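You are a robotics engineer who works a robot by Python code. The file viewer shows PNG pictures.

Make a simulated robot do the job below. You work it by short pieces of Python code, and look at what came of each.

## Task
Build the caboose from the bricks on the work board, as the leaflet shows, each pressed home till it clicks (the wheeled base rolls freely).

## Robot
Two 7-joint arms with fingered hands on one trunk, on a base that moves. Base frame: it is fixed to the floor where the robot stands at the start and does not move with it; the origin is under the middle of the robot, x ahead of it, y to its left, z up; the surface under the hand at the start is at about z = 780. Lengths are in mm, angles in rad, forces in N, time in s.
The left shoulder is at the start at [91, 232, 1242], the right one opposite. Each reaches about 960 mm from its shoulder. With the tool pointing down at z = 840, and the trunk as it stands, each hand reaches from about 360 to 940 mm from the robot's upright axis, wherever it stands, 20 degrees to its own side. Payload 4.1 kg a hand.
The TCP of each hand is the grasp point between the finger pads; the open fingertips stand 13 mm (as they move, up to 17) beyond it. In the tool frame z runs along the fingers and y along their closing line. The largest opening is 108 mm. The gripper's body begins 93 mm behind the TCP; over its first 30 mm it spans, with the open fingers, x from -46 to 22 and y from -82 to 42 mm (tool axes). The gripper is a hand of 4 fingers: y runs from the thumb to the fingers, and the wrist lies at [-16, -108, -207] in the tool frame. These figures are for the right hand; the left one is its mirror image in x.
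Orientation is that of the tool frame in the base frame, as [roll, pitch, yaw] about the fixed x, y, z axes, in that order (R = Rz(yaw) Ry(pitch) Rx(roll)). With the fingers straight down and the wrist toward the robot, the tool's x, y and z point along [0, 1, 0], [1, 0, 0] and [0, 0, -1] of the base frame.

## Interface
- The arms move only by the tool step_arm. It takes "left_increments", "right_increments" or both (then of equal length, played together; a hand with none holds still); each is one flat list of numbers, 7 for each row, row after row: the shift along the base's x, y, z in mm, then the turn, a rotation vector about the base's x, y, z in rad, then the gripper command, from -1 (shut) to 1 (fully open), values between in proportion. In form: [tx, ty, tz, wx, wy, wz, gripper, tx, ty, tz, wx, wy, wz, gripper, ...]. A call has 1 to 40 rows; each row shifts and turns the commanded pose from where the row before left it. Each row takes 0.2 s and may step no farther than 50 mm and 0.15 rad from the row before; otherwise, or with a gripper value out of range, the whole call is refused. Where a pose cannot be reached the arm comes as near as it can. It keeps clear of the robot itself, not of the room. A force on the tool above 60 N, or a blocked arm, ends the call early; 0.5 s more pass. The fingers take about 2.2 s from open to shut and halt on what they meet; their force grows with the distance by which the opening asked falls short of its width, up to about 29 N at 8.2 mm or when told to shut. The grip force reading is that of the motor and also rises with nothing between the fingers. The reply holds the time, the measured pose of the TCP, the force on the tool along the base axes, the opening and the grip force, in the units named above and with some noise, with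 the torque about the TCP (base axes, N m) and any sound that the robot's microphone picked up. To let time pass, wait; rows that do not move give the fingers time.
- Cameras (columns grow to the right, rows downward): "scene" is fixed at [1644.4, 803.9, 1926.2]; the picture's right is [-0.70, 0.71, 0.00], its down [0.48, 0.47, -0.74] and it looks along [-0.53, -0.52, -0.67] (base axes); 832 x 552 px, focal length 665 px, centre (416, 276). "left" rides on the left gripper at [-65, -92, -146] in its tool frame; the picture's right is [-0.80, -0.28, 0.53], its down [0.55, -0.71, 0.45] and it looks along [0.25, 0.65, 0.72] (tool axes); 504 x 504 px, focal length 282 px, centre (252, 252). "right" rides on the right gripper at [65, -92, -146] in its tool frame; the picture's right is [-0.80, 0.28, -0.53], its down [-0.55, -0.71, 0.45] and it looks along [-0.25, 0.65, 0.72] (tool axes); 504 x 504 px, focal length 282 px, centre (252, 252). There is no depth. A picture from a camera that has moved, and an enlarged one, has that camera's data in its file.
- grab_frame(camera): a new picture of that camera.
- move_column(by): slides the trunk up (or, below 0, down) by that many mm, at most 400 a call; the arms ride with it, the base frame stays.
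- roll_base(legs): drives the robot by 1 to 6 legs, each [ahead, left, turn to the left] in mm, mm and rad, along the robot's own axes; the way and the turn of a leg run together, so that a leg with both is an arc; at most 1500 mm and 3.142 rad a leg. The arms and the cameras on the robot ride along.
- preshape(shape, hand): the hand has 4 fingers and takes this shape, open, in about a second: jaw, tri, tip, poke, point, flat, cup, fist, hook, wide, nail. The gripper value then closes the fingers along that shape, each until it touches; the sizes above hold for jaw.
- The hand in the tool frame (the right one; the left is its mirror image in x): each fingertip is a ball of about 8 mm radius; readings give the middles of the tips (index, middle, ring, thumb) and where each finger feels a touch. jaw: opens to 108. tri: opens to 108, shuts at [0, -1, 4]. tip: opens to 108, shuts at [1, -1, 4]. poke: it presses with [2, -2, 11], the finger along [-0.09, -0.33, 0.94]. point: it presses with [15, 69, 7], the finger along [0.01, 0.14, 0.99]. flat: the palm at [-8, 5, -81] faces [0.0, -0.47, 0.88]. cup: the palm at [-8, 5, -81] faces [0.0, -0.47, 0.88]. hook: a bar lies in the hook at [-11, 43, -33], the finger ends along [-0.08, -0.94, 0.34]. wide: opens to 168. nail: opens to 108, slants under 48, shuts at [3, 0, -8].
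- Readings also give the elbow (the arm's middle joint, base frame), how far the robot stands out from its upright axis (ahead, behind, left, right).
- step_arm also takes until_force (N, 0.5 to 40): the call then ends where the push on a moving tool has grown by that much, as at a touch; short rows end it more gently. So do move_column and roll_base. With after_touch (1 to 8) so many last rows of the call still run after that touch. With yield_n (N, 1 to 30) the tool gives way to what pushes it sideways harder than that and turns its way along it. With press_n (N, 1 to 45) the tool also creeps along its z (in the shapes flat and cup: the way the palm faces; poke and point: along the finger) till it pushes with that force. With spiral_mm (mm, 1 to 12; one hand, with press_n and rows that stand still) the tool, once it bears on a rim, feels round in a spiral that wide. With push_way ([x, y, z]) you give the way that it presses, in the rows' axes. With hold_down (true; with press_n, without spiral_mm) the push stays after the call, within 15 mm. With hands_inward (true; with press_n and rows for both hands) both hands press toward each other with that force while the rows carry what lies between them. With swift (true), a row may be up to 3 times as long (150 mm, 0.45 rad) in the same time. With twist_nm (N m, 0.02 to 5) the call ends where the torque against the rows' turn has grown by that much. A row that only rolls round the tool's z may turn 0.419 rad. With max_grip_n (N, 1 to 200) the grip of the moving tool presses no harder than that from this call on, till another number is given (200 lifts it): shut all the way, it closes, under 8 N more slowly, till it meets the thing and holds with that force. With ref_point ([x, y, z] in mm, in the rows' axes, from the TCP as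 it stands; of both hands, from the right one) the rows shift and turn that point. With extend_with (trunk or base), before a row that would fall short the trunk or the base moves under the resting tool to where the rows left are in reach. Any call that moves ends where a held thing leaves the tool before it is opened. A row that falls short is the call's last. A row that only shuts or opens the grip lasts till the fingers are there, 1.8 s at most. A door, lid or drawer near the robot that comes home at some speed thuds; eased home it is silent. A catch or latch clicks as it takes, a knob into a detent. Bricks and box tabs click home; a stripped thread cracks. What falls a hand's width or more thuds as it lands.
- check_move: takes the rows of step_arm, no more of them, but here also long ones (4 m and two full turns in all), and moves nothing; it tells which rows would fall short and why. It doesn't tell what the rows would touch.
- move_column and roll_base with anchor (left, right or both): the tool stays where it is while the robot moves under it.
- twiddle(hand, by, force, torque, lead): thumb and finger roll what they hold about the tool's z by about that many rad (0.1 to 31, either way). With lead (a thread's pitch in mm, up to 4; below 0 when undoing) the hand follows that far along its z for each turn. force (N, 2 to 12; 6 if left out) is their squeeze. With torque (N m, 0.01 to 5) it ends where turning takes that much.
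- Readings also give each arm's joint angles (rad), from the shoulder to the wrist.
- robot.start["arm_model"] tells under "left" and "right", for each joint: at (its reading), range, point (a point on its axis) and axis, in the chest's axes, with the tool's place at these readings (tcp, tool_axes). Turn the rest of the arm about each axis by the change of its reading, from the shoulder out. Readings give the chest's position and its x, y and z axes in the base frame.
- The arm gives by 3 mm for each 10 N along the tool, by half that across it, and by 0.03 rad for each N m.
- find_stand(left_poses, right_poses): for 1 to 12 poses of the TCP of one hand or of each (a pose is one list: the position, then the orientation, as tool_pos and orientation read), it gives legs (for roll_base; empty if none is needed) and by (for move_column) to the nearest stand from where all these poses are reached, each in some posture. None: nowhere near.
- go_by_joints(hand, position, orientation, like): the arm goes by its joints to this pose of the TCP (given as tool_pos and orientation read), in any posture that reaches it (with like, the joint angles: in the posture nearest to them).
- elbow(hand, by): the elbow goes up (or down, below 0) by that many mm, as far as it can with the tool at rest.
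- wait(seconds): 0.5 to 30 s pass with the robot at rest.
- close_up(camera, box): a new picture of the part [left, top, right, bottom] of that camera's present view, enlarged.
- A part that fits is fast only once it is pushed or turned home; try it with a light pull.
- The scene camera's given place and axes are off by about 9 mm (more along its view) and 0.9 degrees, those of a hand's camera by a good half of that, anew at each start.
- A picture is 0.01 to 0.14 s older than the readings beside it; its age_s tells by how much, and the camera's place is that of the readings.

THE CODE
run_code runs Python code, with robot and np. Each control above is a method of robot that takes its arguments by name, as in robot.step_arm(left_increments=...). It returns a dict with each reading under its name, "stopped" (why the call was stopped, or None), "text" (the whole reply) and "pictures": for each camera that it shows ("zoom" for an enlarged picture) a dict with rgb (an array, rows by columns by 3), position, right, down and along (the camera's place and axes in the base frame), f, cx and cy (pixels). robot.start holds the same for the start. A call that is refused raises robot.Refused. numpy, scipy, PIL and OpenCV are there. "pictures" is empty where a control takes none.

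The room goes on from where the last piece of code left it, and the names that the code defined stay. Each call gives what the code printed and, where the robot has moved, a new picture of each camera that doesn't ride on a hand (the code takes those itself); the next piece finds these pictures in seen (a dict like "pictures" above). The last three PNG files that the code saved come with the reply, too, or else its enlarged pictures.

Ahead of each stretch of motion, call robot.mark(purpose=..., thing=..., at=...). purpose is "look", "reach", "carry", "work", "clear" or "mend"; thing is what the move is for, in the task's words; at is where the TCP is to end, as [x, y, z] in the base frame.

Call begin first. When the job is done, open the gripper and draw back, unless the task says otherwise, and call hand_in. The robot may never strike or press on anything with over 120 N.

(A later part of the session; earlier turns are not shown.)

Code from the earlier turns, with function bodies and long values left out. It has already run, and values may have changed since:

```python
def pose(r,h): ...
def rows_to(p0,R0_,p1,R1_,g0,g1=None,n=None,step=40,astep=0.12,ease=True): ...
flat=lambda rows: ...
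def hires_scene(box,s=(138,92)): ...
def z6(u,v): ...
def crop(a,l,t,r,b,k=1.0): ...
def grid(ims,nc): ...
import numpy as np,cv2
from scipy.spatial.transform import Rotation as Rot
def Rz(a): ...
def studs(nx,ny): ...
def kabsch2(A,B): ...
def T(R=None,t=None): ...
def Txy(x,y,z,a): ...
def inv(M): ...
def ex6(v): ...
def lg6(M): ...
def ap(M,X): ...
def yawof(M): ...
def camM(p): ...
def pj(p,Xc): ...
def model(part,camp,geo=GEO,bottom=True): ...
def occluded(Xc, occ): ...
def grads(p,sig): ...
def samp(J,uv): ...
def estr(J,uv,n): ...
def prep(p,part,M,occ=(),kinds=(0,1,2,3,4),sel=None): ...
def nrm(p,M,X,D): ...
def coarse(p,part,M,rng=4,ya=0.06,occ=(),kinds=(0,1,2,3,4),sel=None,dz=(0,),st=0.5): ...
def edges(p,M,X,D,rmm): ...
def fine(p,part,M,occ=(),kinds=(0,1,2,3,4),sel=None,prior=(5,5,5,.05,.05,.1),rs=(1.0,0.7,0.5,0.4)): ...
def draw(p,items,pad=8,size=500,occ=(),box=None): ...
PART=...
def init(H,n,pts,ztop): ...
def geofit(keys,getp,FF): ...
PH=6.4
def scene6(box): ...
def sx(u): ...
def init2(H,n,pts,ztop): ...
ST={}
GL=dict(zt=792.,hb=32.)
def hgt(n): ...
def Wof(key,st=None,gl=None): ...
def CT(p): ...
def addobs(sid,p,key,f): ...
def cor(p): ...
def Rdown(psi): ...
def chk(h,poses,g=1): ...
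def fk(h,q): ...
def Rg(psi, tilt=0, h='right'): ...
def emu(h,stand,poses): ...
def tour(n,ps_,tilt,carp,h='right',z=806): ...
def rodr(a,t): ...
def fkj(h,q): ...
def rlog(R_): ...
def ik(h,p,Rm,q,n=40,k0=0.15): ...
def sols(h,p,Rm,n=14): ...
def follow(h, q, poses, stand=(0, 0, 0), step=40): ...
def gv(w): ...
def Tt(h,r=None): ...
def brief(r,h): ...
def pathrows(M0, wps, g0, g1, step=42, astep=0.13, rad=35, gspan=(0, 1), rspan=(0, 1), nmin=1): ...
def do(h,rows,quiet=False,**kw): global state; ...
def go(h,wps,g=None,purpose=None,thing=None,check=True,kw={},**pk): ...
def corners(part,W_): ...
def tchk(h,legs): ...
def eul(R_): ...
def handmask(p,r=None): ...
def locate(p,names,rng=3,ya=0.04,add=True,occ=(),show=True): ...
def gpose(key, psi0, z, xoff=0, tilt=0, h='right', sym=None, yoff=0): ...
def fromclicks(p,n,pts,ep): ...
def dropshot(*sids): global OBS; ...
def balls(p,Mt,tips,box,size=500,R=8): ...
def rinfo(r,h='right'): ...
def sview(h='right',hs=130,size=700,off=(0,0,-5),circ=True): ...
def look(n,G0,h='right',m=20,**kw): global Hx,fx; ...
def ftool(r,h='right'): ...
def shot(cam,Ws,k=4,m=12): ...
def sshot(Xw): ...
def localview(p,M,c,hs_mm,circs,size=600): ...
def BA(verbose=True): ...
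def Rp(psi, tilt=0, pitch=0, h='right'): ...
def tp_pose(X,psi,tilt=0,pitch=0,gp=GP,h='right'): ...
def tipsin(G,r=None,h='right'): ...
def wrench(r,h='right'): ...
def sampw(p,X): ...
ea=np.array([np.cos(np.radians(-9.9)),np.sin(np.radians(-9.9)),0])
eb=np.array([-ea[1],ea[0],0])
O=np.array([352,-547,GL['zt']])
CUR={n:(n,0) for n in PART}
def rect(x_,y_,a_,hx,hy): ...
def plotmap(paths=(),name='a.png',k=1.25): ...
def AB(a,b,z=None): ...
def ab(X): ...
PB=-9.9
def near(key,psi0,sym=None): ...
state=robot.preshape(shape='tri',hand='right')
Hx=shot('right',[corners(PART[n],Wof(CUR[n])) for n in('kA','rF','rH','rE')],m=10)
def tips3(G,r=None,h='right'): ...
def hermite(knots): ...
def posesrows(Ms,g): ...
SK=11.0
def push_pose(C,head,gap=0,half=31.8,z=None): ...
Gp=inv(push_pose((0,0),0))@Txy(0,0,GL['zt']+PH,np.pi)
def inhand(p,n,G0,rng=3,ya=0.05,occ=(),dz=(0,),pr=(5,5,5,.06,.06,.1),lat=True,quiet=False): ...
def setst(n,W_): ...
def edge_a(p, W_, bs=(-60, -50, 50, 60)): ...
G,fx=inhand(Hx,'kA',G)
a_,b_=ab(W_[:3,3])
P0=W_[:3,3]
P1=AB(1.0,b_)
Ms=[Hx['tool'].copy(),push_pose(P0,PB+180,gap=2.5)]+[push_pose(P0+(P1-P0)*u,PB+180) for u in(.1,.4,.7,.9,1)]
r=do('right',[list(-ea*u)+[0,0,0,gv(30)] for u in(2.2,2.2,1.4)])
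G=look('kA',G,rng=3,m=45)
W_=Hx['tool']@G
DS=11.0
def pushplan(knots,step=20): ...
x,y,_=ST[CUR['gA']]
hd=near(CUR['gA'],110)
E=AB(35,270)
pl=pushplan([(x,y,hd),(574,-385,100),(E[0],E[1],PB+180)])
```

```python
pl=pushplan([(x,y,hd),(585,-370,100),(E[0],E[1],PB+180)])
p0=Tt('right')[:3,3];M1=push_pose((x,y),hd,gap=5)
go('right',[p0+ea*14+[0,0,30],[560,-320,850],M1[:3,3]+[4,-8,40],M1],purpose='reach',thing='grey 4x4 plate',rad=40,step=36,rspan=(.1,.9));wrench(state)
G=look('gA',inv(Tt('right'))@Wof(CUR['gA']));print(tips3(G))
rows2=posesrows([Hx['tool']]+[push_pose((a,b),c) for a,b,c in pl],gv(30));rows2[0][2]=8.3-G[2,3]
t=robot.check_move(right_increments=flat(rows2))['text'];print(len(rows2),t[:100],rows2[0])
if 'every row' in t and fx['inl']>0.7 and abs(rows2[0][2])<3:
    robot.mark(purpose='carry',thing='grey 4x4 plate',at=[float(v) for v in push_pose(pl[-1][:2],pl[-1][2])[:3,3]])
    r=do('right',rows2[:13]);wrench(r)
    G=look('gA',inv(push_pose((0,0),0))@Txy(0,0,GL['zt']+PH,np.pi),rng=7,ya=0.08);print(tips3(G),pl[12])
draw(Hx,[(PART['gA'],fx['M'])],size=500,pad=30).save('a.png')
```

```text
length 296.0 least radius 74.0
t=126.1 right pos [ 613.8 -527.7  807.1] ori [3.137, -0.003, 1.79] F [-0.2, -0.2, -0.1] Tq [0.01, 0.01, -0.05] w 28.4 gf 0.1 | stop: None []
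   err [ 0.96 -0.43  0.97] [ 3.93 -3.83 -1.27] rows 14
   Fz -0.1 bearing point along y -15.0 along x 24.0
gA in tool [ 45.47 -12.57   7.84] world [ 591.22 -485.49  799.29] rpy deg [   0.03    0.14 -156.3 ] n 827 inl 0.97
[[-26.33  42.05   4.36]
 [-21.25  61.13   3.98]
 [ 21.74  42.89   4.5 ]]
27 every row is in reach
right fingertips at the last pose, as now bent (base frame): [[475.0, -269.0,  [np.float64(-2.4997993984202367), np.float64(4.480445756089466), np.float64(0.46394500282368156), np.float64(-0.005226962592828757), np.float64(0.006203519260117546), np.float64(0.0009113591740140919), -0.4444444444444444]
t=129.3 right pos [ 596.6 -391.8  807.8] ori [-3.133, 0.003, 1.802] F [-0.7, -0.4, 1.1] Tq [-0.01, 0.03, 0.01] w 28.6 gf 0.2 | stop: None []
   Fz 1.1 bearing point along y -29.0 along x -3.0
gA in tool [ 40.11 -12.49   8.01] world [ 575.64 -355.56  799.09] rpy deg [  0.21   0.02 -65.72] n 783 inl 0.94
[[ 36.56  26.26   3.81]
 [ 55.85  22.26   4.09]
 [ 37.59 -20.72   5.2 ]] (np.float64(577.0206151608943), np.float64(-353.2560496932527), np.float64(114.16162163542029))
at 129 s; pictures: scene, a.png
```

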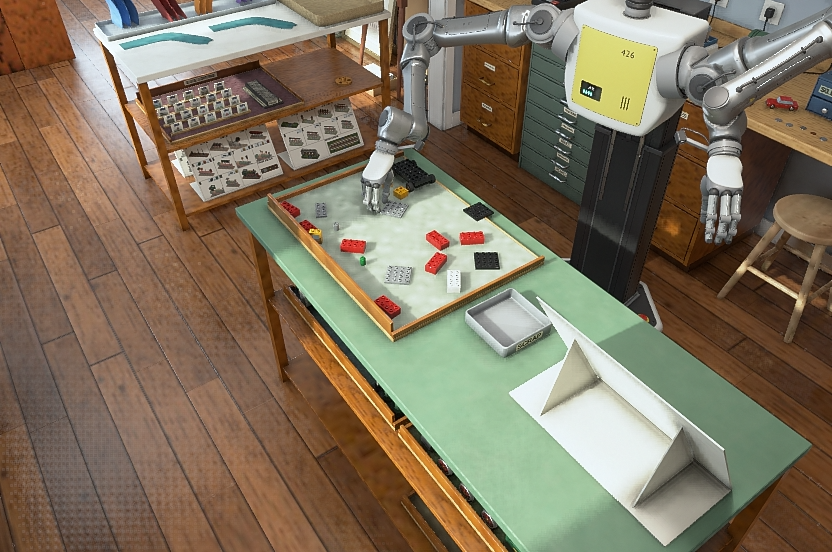

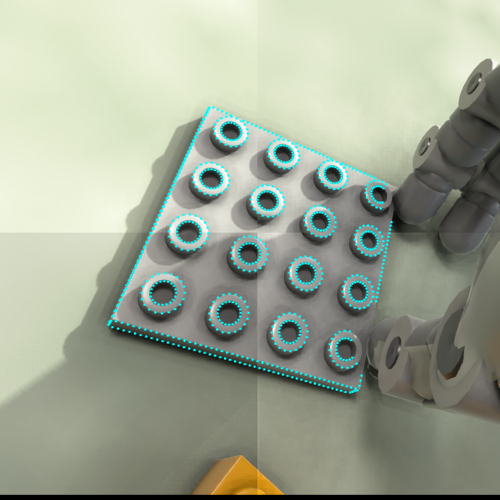

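```python
def overhang(p,W_):
    e=[q for q in edge_a(p,W_,(-60,-50,-45,-40,40,45,50,60)) if q[2]-q[1]>6];mat=np.median([q[2] for q in e]);return ab(W_[:3,3])[0]-(mat-8.0),mat-8.0
GpP=inv(push_pose((0,0),0))@Txy(0,0,GL['zt']+PH,np.pi)
tail=[list(-ea*u)+[0,0,0,gv(30)] for u in(12,12,6)]
rr=[list(q) for q in rows2[13:]]
last=np.sum(rr[-2:],0);last[6]=gv(30)
r=do('right',rr[:-2]+[list(last)]+tail);wrench(r)
G=look('gA',GpP,rng=7,ya=0.08,m=45);print(tips3(G));W_=Hx['tool']@G;ins,ae=overhang(Hx,W_);print(ab(W_[:3,3]),'middle inside the edge by',ins,ae)
draw(Hx,[(PART['gA'],fx['M'])],size=500,pad=40).save('a.png')
```

```text
t=133.1 right pos [ 446.1 -286.9  805.6] ori [-3.134, 0.0, 2.774] F [1.6, 0.1, 1.3] Tq [-0.05, 0.03, 0.02] w 28.6 gf 0.0 | stop: None []
   Fz 1.3 bearing point along y -44.0 along x 8.0
gA in tool [ 37.14 -19.89   8.48] world [ 403.91 -292.21  799.59] rpy deg [-0.12 -0.37 -8.68] n 798 inl 0.82
[[ 35.91  33.24   4.01]
 [ 55.1   28.79   4.07]
 [ 35.85 -13.75   5.14]]
[  7.33 259.92] middle inside the edge by 13.33043383356479 -6.0
at 133 s; pictures: scene, a.png
```

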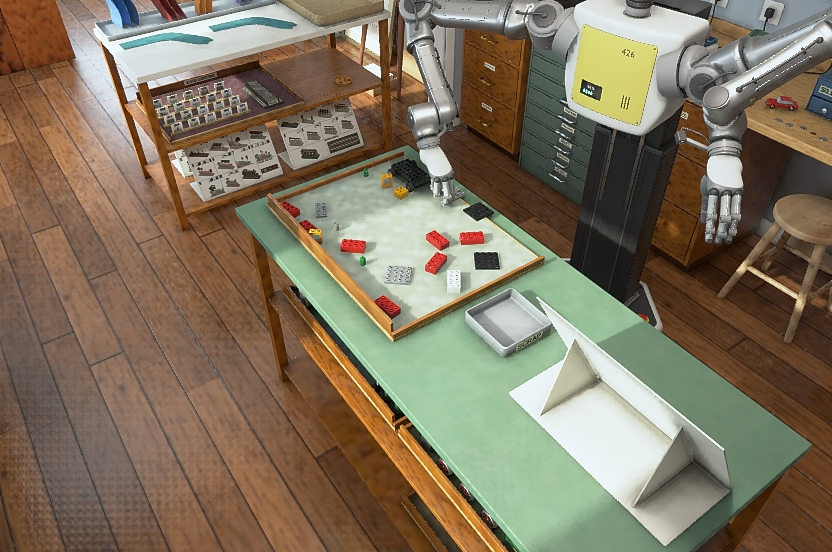

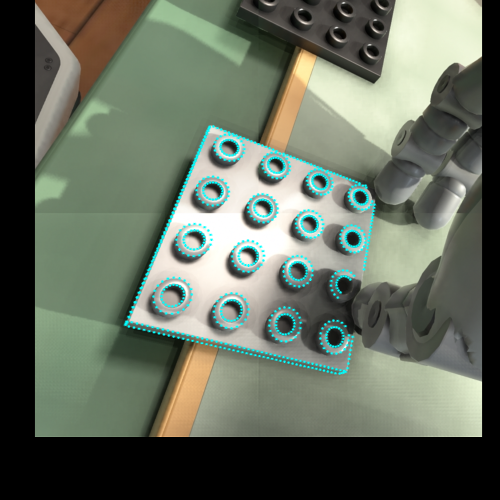

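```python
DS=18.0
r=do('right',[list(ea*1.5-eb*8)+[0,0,0,gv(30)]]+[list(-ea*u)+[0,0,0,gv(30)] for u in(4.5,4,2.3)]);wrench(r)
G=look('gA',GpP,rng=7,ya=0.08,m=45);print(tips3(G));W_=Hx['tool']@G;ins,ae=overhang(Hx,W_);print(ab(W_[:3,3]),'middle inside the edge by',ins,ae);setst('gA',W_)
draw(Hx,[(PART['gA'],fx['M'])],size=400,pad=40).save('a.png')
```

```text
t=134.1 right pos [ 435.4 -293.8  806.5] ori [-3.136, 0.002, 2.774] F [0.9, -0.8, 1.7] Tq [-0.01, 0.05, 0.0] w 28.6 gf 0.1 | stop: None []
   Fz 1.7 bearing point along y -16.0 along x 25.0
gA in tool [ 38.27 -13.3    8.83] world [ 396.32 -291.61  798.86] rpy deg [-0.11 -0.38 -9.18] n 771 inl 0.81
[[ 36.01  27.79   4.25]
 [ 54.55  22.65   4.52]
 [ 35.73 -20.08   5.51]]
[ -0.25 259.2 ] middle inside the edge by 4.548088354285725 -4.8
at 134 s; pictures: scene, a.png
```

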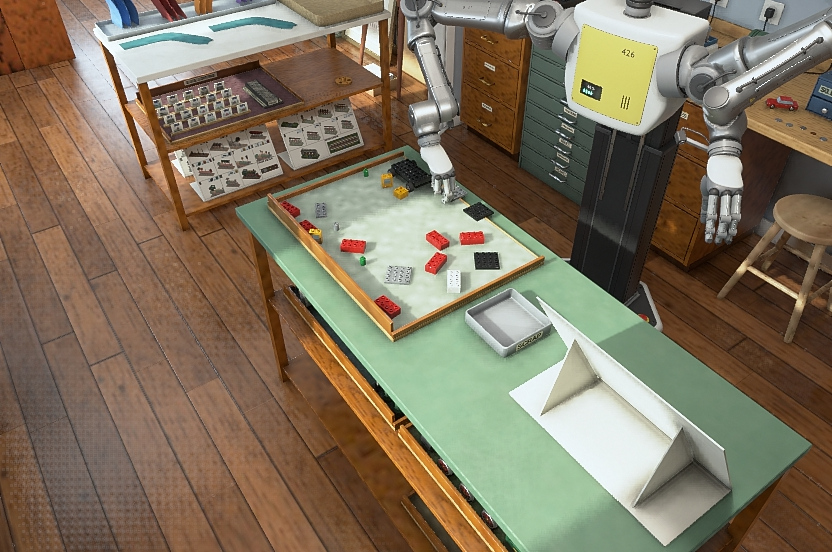

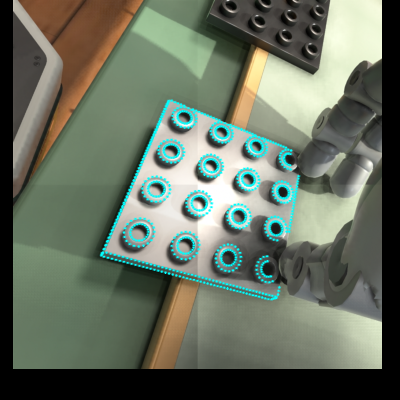

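```python
M0=Tt('right');piv=ap(M0,[-1,-23,0]);Q=T(None,piv)@T(Rz(np.radians(4.0)))@T(None,-piv)
r=do('right',posesrows([M0,T(None,piv)@T(Rz(np.radians(2.2)))@T(None,-piv)@M0,Q@M0],gv(30)))
G=look('gA',G,rng=3,ya=0.08,m=45);W_=Hx['tool']@G;ins,ae=overhang(Hx,W_);print(ab(W_[:3,3]),'middle inside the edge by',ins,ae);setst('gA',W_)
def edge_grip(W_,xo=20.3,dz=0):
    # tri grip: plate middle at tool x=-xo; tip middles 3 mm under the plate's top
    a=np.degrees(yawof(W_));psi=a+np.round((84-a)/90)*90;R_=Rp(psi,0,-0.8)
    X=W_[:3,3]+Rdown(psi)@[xo,0.8,0];X[2]=W_[2,3]+1.0+dz;return T(R_,X)
Mg=edge_grip(W_);print('tips a beyond the edge',[round(ae-ab(ap(Mg,t_))[0],1) for t_ in([9.7,44,4],[-9.5,44,4],[-4.3,-44,3])],[round(ae-ab(ap(Mg,t_))[0],1) for t_ in([9.7,37,4],[-9.5,37,4],[-3.5,-37,3])])
p0=Tt('right')[:3,3];Mh=edge_grip(W_,dz=14)
go('right',[p0+ea*6+[0,0,22],Mg[:3,3]+[0,0,30],Mh],g=gv(76),purpose='reach',thing='grey 4x4 plate',step=14,rad=14,gspan=(.15,.85),rspan=(.2,.8));rinfo(state)
G=look('gA',inv(Tt('right'))@W_,m=45);print(tips3(G));W_=Hx['tool']@G;print(overhang(Hx,W_))
draw(Hx,[(PART['gA'],fx['M'])],size=500,pad=40).save('a.png')
```

```text
t=135.0 right pos [ 434.2 -294.1  805.8] ori [-3.136, 0.0, 2.844] F [1.2, 0.0, 1.0] Tq [-0.03, 0.02, 0.01] w 28.6 gf 0.1 | stop: None []
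gA in tool [ 39.75 -11.67   8.18] world [ 391.46 -292.63  796.99] rpy deg [-0.24 -0.13 -6.88] n 778 inl 0.81
[ -4.86 257.37] middle inside the edge by 1.7858140069609094 -6.65
tips a beyond the edge [np.float64(30.5), np.float64(11.4), np.float64(11.9)] [np.float64(30.2), np.float64(11.0), np.float64(13.1)]
t=137.1 right pos [ 372.2 -288.2  811.5] ori [3.129, 0.002, 3.019] F [-0.6, -0.1, 0.1] Tq [0.01, -0.03, 0.01] w 75.1 gf 0.2 | stop: None []
   err [ 0.8   1.2  -0.49] [-1.6  -1.82 -2.44] rows 9
['right_fingertips: [[9.1, 44.5, 4.0], [-8.9, 45.3, 4.4], [-26.7, -7.6, -60.2], [-5.2, -46.6, 2.7]]']
gA in tool [-21.92  -1.24  15.09] world [ 393.51 -292.55  797.4 ] rpy deg [ 0.57  0.04 -6.6 ] n 356 inl 0.94
[[-30.73  43.91  11.23]
 [-12.73  44.59  10.84]
 [-17.04 -47.29  12.2 ]]
(np.float64(1.6451577148638479), np.float64(-4.5))
at 137 s; pictures: scene, a.png
```

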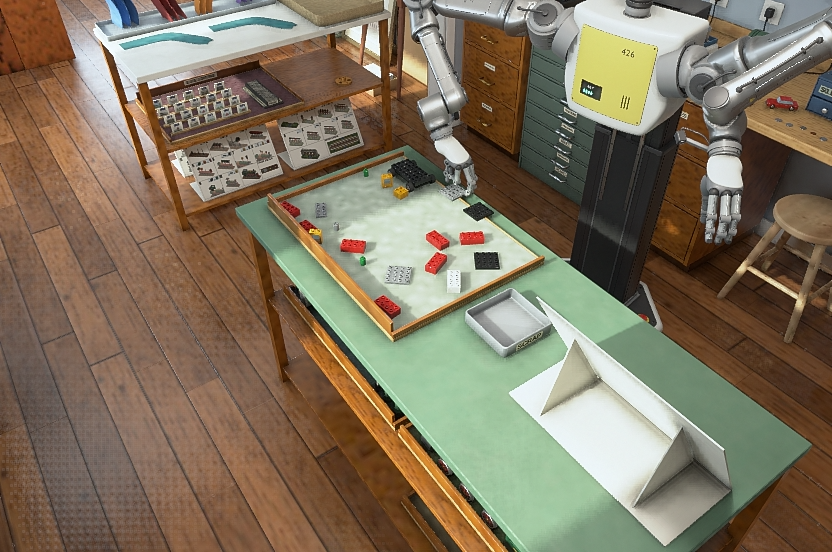

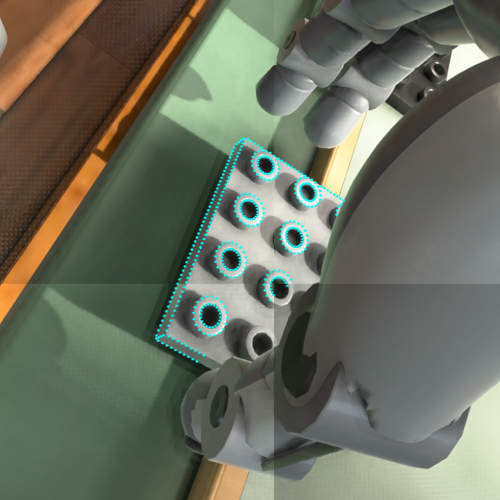

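```python
d=Hx['tool'][:3,:3]@(G[:3,3]-[-18.3,-0.8,0.8]);print(d)
robot.mark(purpose='reach',thing='grey 4x4 plate',at=[float(v) for v in Hx['tool'][:3,3]+d])
r=do('right',[list(d*u)+[0,0,0,gv(w)] for u,w in((.3,76),(.35,73),(.25,72),(.1,70),(0,66),(0,62),(0,58),(0,58),(0,58),(0,58))],max_grip_n=4);rinfo(r);wrench(r)
G=look('gA',inv(Tt('right'))@W_,m=30);print(tips3(G))
grid([draw(Hx,[(PART['gA'],fx['M'])],size=600,pad=20),sview(size=600,circ=False)],2).save('a.png')
```

```text
[  3.56  -0.68 -14.29]
t=139.9 right pos [ 373.9 -290.1  801.6] ori [3.133, 0.004, 3.018] F [-4.6, 1.6, 6.7] Tq [-0.17, -0.11, -0.06] w 53.9 gf 1.5 | stop: None []
['right_mean force: [-1.88, -0.07, 3.47]', 'right_fingertips: [[9.3, 35.1, 3.9], [-9.1, 35.6, 3.9], [-26.7, -6.6, -66.2], [-3.2, -32.9, 3.2]]']
   Fz 3.47 bearing point along y -23.0 along x -19.0
gA in tool [-16.87  -2.2    3.64] world [ 389.79 -294.02  798.14] rpy deg [ 4.1   1.71 -2.84] n 241 inl 0.49
[[-23.42  37.02  -3.42]
 [ -5.05  36.18  -2.7 ]
 [-16.09 -31.53   1.82]]
at 140 s; pictures: scene, a.png
```

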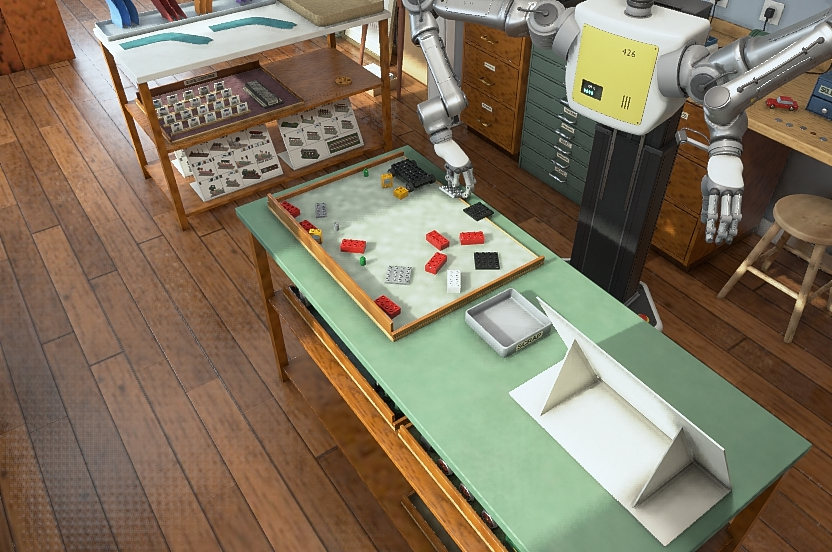

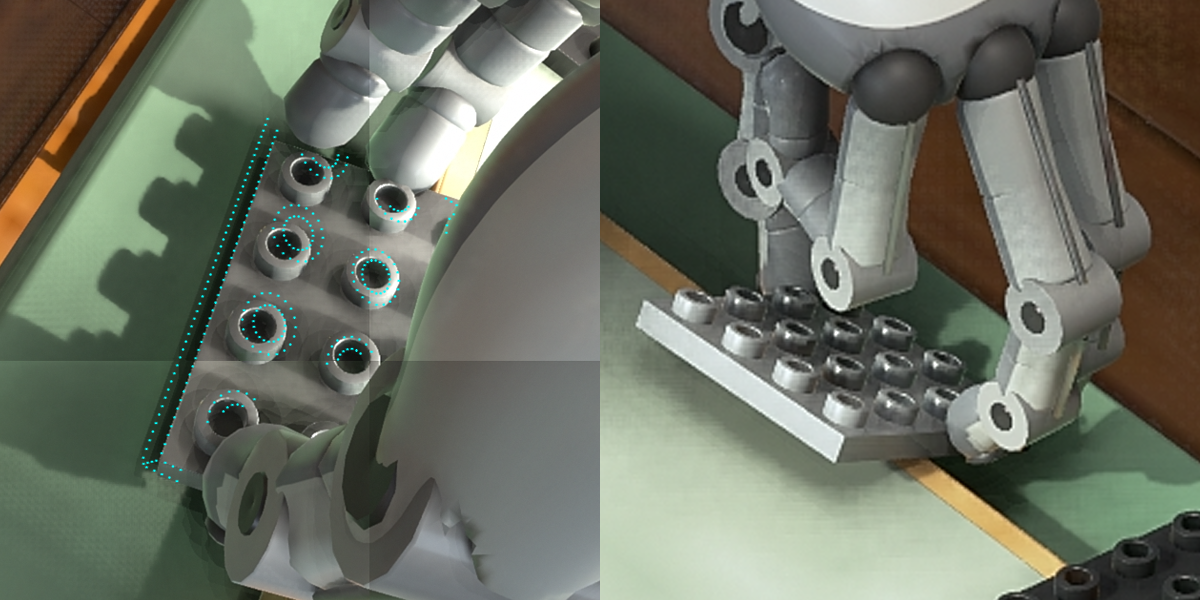

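```python
def inhand_tilt(p,n,G0,tx=(0,),ty=(0,),rng=4,dz=(-3,0,3),occ=()):
    part=PART[n];Mc=inv(CT(p))@p['tool'];c=[]
    for a in tx:
        for b in ty:
            G1=T(Rot.from_rotvec(np.radians([a,b,0])).as_matrix())@G0
            M,sc=coarse(p,part,Mc@G1,rng,0.05 if len(part)==3 else 0,occ,kinds=(0,1,2,4),dz=dz,st=1.0);c.append((sc,M))
    c.sort(key=lambda q:-q[0]);fs=[fine(p,part,M,occ,kinds=(0,1,2,4),prior=(5,5,5,.15,.15,.1),rs=(1.5,1.2,1,.7,.5,.4)) for _,M in c[:4]]
    f=max([q for q in fs if q],key=lambda q:q['inl']);G=inv(Mc)@f['M'];W_=p['tool']@G
    print(n,'in tool',G[:3,3],'world',W_[:3,3],'rpy deg',np.degrees(Rot.from_matrix(W_[:3,:3]).as_euler('xyz')),'n',f['n'],'inl',round(f['inl'],2));return G,f
G0=T(Rdown(0).T@Rz(np.radians(-90)),[-18,-1,1]);print(G0.round(1))
G,fx=inhand_tilt(Hx,'gA',G0,tx=(-4,0,4),ty=(-8,-12,-16,-20,-24,12));print(tips3(G))
print([ (ab(ap(Hx['tool'],t_))[0].round(1),ap(Hx['tool'],t_)[2].round(1)) for t_ in state['right_fingertips']])
draw(Hx,[(PART['gA'],fx['M'])],size=600,pad=20).save('a.png')
```

```text
[[ -1.   0.   0. -18.]
 [  0.   1.   0.  -1.]
 [  0.   0.  -1.   1.]
 [  0.   0.   0.   1.]]
gA in tool [-18.24  -1.13   1.34] world [ 391.27 -293.15  800.46] rpy deg [ -3.23 -22.24  -4.35] n 283 inl 0.87
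[[-24.81  35.08   9.55]
 [ -7.73  35.06   2.68]
 [-16.29 -33.16   2.34]]
[(np.float64(-34.2), np.float64(798.1)), (np.float64(-15.8), np.float64(798.2)), (np.float64(3.4), np.float64(868.0)), (np.float64(-18.5), np.float64(798.2))]
at 140 s; pictures: a.png
```

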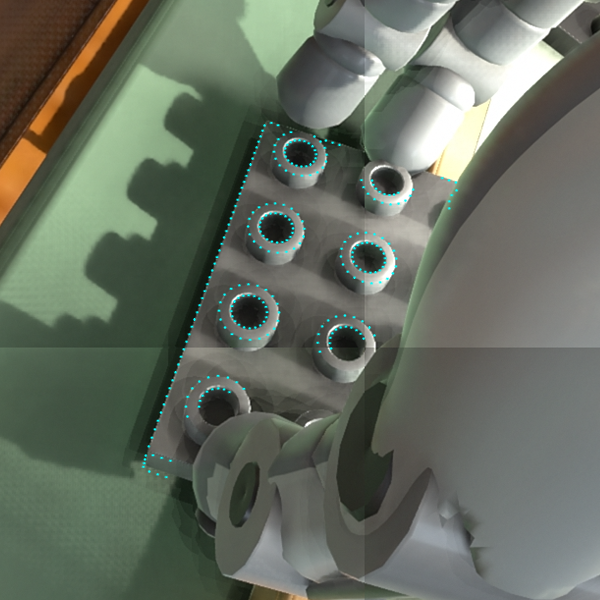

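```python
W_=Hx['tool']@G
def lean_grip(W_,xo=15,up=0,yo=-0.8,zo=0.8):
    # tool normal to the plate, fingers to the left; plate middle at tool x=+xo
    z=-W_[:3,2];c=[W_[:3,0],-W_[:3,0],W_[:3,1],-W_[:3,1]];y_=max(c,key=lambda v:v@eb);R_=np.stack([np.cross(y_,z),y_,z],1)@Rot.from_rotvec([-0.014,0,0]).as_matrix()
    return T(R_,W_[:3,3]-R_@[xo,yo,zo+up])
Mh=lean_grip(W_,up=16)
robot.mark(purpose='mend',thing='grey 4x4 plate',at=[float(v) for v in Mh[:3,3]])
rows=[[0,0,1.5,0,0,0,gv(64)],[0,0,1.5,0,0,0,gv(74)],[0,0,1.5,0,0,0,gv(80)]]+pathrows(Tt('right'),[Tt('right')[:3,3]+[0,0,14],Mh],gv(80),gv(80),step=10,rad=10,astep=0.1)
r=do('right',rows,max_grip_n=4);rinfo(r)
Hx=shot('right',[corners(PART['gA'],W_)],m=35);handmask(Hx)
G,fx=inhand_tilt(Hx,'gA',inv(Hx['tool'])@W_,ty=(0,3,6,-3),rng=8,dz=(-4,-2,0,2));print(tips3(G));W_=Hx['tool']@G
grid([draw(Hx,[(PART['gA'],fx['M'])],size=600,pad=20),sview(size=600,circ=False)],2).save('a.png')
```

```text
t=142.2 right pos [ 399.9 -292.6  822.6] ori [-3.103, 0.389, 3.07] F [0.4, 0.8, 1.3] Tq [0.01, -0.03, 0.03] w 79.4 gf 0.0 | stop: None []
['right_fingertips: [[8.8, 47.3, 4.7], [-9.4, 47.8, 5.2], [-27.1, -7.7, -59.7], [-5.3, -47.3, 2.9]]']
gA in tool [14.26 -0.15 22.04] world [ 394.77 -293.1   797.11] rpy deg [ -1.1  -14.07  -5.1 ] n 771 inl 0.36
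[[  2.52  45.76  17.19]
 [ 20.6   46.47  19.26]
 [ 17.13 -48.63  22.51]]
at 142 s; pictures: scene, a.png
```

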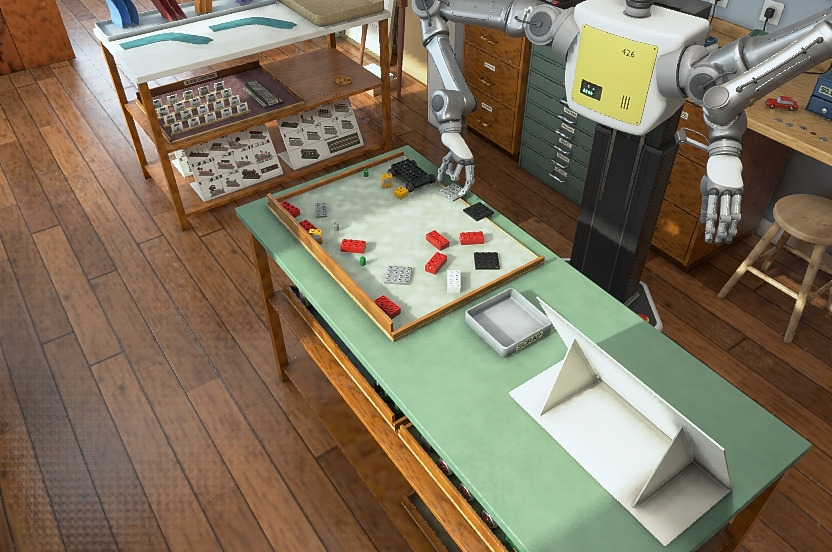

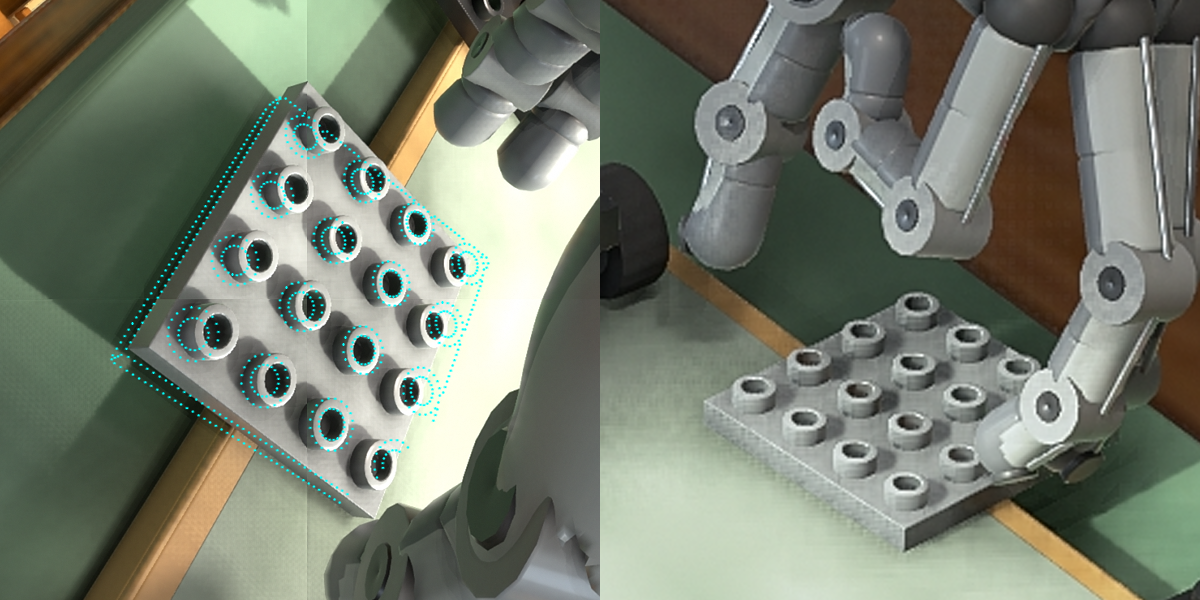

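```python
G=look('gA',inv(Hx['tool'])@Txy(394,-293,797.7,np.radians(-6)),rng=5,ya=0.08,m=45);W_=Hx['tool']@G;print(overhang(Hx,W_))
Mg=edge_grip(W_,xo=18.5,dz=-0.5)
go('right',[Mg[:3,3]+[2,0,24],Mg],g=gv(80),purpose='mend',thing='grey 4x4 plate',step=10,rad=10,astep=0.1,rspan=(0,.6));rinfo(state);wrench(state)
G=look('gA',inv(Tt('right'))@W_,m=40);print(tips3(G));W_=Hx['tool']@G
grid([draw(Hx,[(PART['gA'],fx['M'])],size=600,pad=20),sview(size=600,circ=False)],2).save('a.png')
```

```text
gA in tool [14.06  0.82 21.75] world [ 394.94 -292.13  797.41] rpy deg [ 0.17 -0.3  -4.78] n 771 inl 0.93
(np.float64(3.08053001269061), np.float64(-4.6))
t=144.2 right pos [ 376.  -289.7  803.7] ori [3.137, -0.003, 3.058] F [-2.5, 1.2, 16.8] Tq [-0.82, -0.07, -0.14] w 79.2 gf 0.0 | stop: None []
   err [-0.57  0.09  5.79] [-9.09  3.77 -0.09] rows 9
['right_fingertips: [[8.8, 47.3, 4.7], [-9.4, 47.8, 5.2], [-27.1, -7.7, -59.7], [-4.7, -47.8, 2.4]]']
   Fz 16.8 bearing point along y -48.0 along x -8.0
gA in tool [-18.9   -1.51   5.45] world [ 394.62 -291.66  796.97] rpy deg [ 0.14 -0.14 -4.71] n 348 inl 0.92
[[-27.64  46.84   0.82]
 [ -9.45  47.32   0.25]
 [-14.24 -48.28   3.16]]
at 144 s; pictures: scene, a.png
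```

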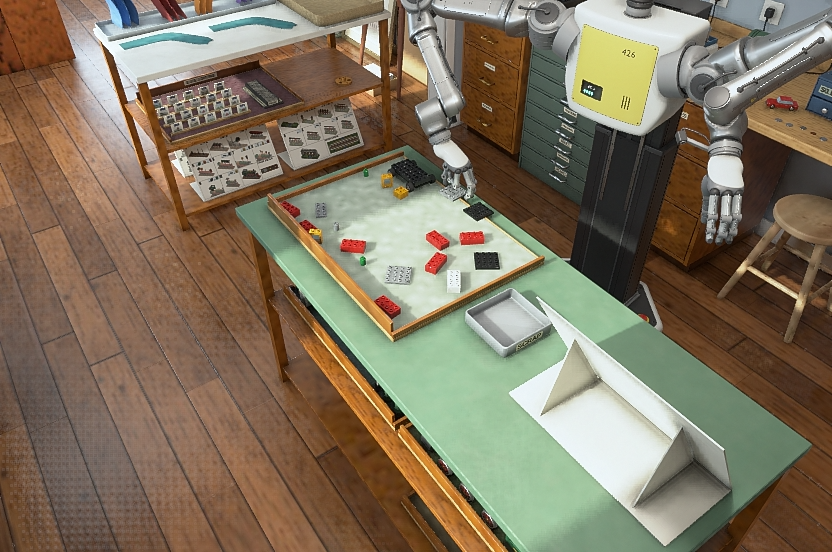

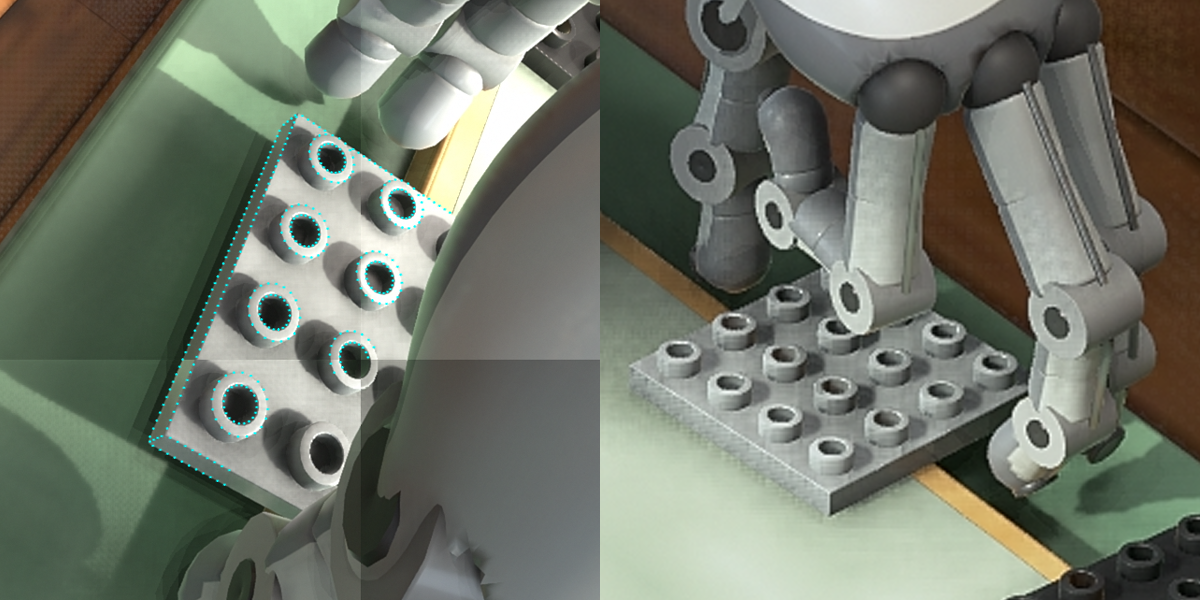

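```python
Rt=Tt('right')[:3,:3];xo_=Rdown(84)[:,0]*3.5;wz=np.radians(-3.2)
r=do('right',[[0,0,6.5,0,0,0,gv(80)],[*(xo_*.6)[:2],0.5,0,0,wz*.6,gv(80)],[*(xo_*.4)[:2],0,0,0,wz*.4,gv(80)],[0,0,-3.5,0,0,0,gv(80)],[0,0,-3.5,0,0,0,gv(80)],[0,0,0,0,0,0,gv(80)],[0,0,0,0,0,0,gv(80)]]);rinfo(r);wrench(r)
G=look('gA',inv(Tt('right'))@W_,m=40);print(tips3(G));W_=Hx['tool']@G
grid([draw(Hx,[(PART['gA'],fx['M'])],size=600,pad=20),sview(size=600,circ=False)],2).save('a.png')
```

```text
t=145.6 right pos [ 372.2 -289.4  796.5] ori [3.124, -0.001, 3.008] F [-0.1, -0.3, -0.8] Tq [0.0, -0.01, -0.01] w 79.3 gf 0.0 | stop: None []
['right_mean force: [0.38, -0.03, 0.27]', 'right_fingertips: [[8.8, 47.3, 4.7], [-9.4, 47.8, 5.2], [-27.1, -7.7, -59.7], [-5.4, -47.9, 2.8]]']
   Fz 0.27 bearing point along y 3.0 along x -20.0
gA in tool [-22.8    0.16   0.55] world [ 394.58 -290.54  797.85] rpy deg [ 0.7  -0.1  -4.57] n 310 inl 0.92
[[-29.11  46.82  -3.77]
 [-10.91  46.33  -4.3 ]
 [-20.1  -49.03  -2.58]]
at 146 s; pictures: scene, a.png
```

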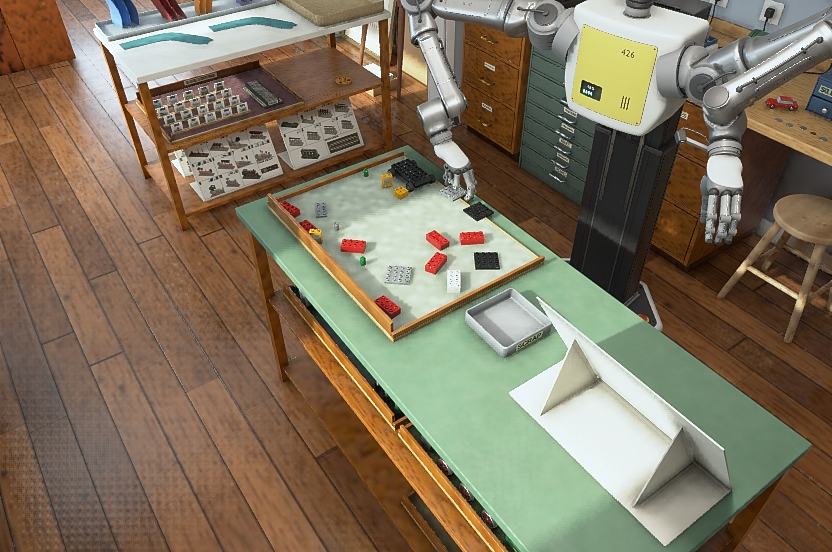

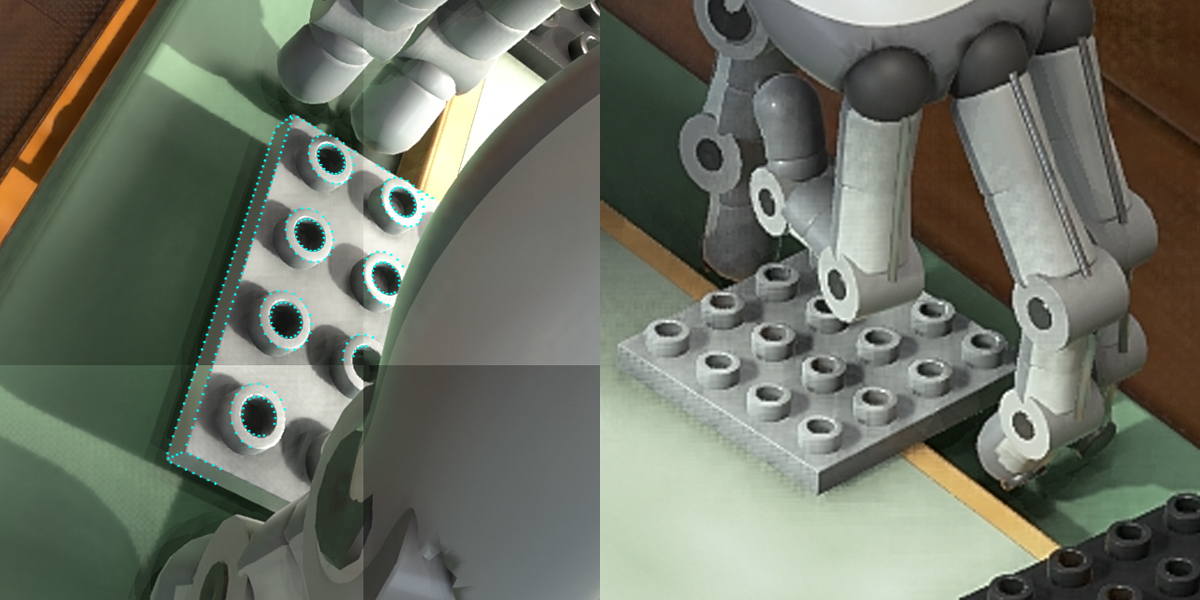

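```python
dd=ea*2.0-eb*0.5
r=do('right',[[dd[0]*u,dd[1]*u,0,0,0,0,gv(w)] for u,w in((.5,75),(.5,70),(0,66),(0,62),(0,58),(0,58),(0,58),(0,58))],max_grip_n=4);rinfo(r);wrench(r)
G=look('gA',inv(Tt('right'))@W_,m=30,ya=0.08);print(tips3(G));W_=Hx['tool']@G
grid([draw(Hx,[(PART['gA'],fx['M'])],size=600,pad=20),sview(size=600,circ=False)],2).save('a.png')
```

```text
t=148.7 right pos [ 373.4 -289.9  801.9] ori [3.125, 0.001, 3.003] F [-4.8, 0.1, 11.5] Tq [-0.06, 0.04, -0.06] w 55.0 gf 2.2 | stop: None []
['right_mean force: [-1.2, 0.22, 1.96]', 'right_fingertips: [[10.2, 34.6, 4.0], [-9.6, 36.6, 4.5], [-27.3, -7.4, -63.8], [-2.2, -32.5, 2.7]]']
   Fz 1.96 bearing point along y -6.0 along x 3.0
gA in tool [-19.09  -0.38   5.71] world [ 391.94 -291.82  796.2 ] rpy deg [ 1.71  0.42 -3.34] n 236 inl 0.46
[[-26.58  35.23   0.95]
 [ -6.69  35.64   0.6 ]
 [-19.57 -32.62   3.36]]
at 149 s; pictures: scene, a.png
```

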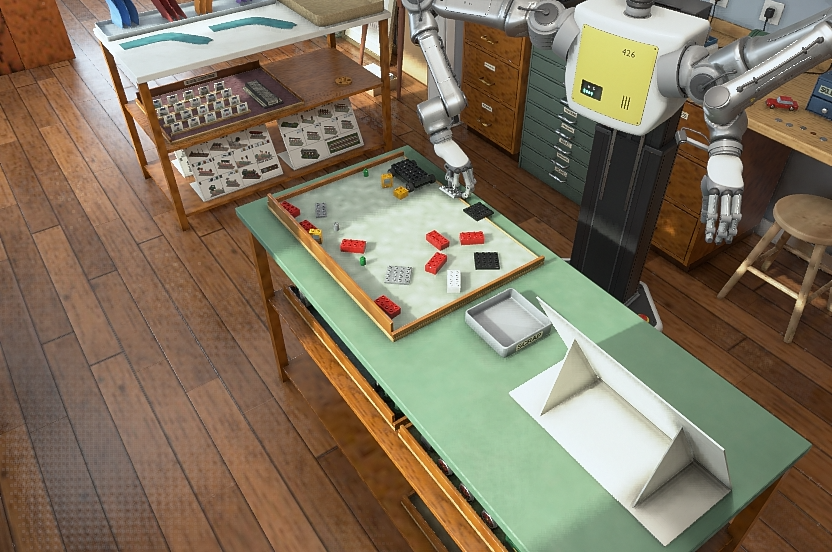

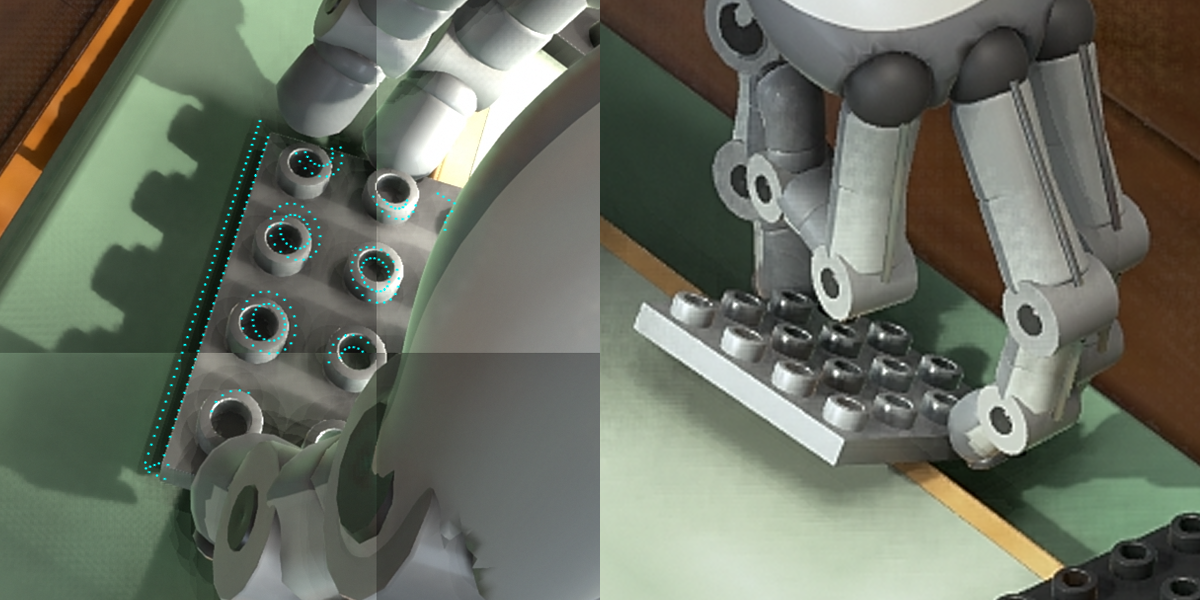

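```python
import inspect
from PIL import Image
p=robot.grab_frame(camera='right')
print(p['text'][:1500])
im=p['pictures']['right']['rgb']
s=robot.grab_frame(camera='scene')['pictures']['scene']['rgb']
Image.fromarray(im).resize((1008,1008)).save('a.png')
Image.fromarray(s).resize((1248,828)).save('b.png')
```

```text
taken
at 149 s; pictures: a.png, b.png
```

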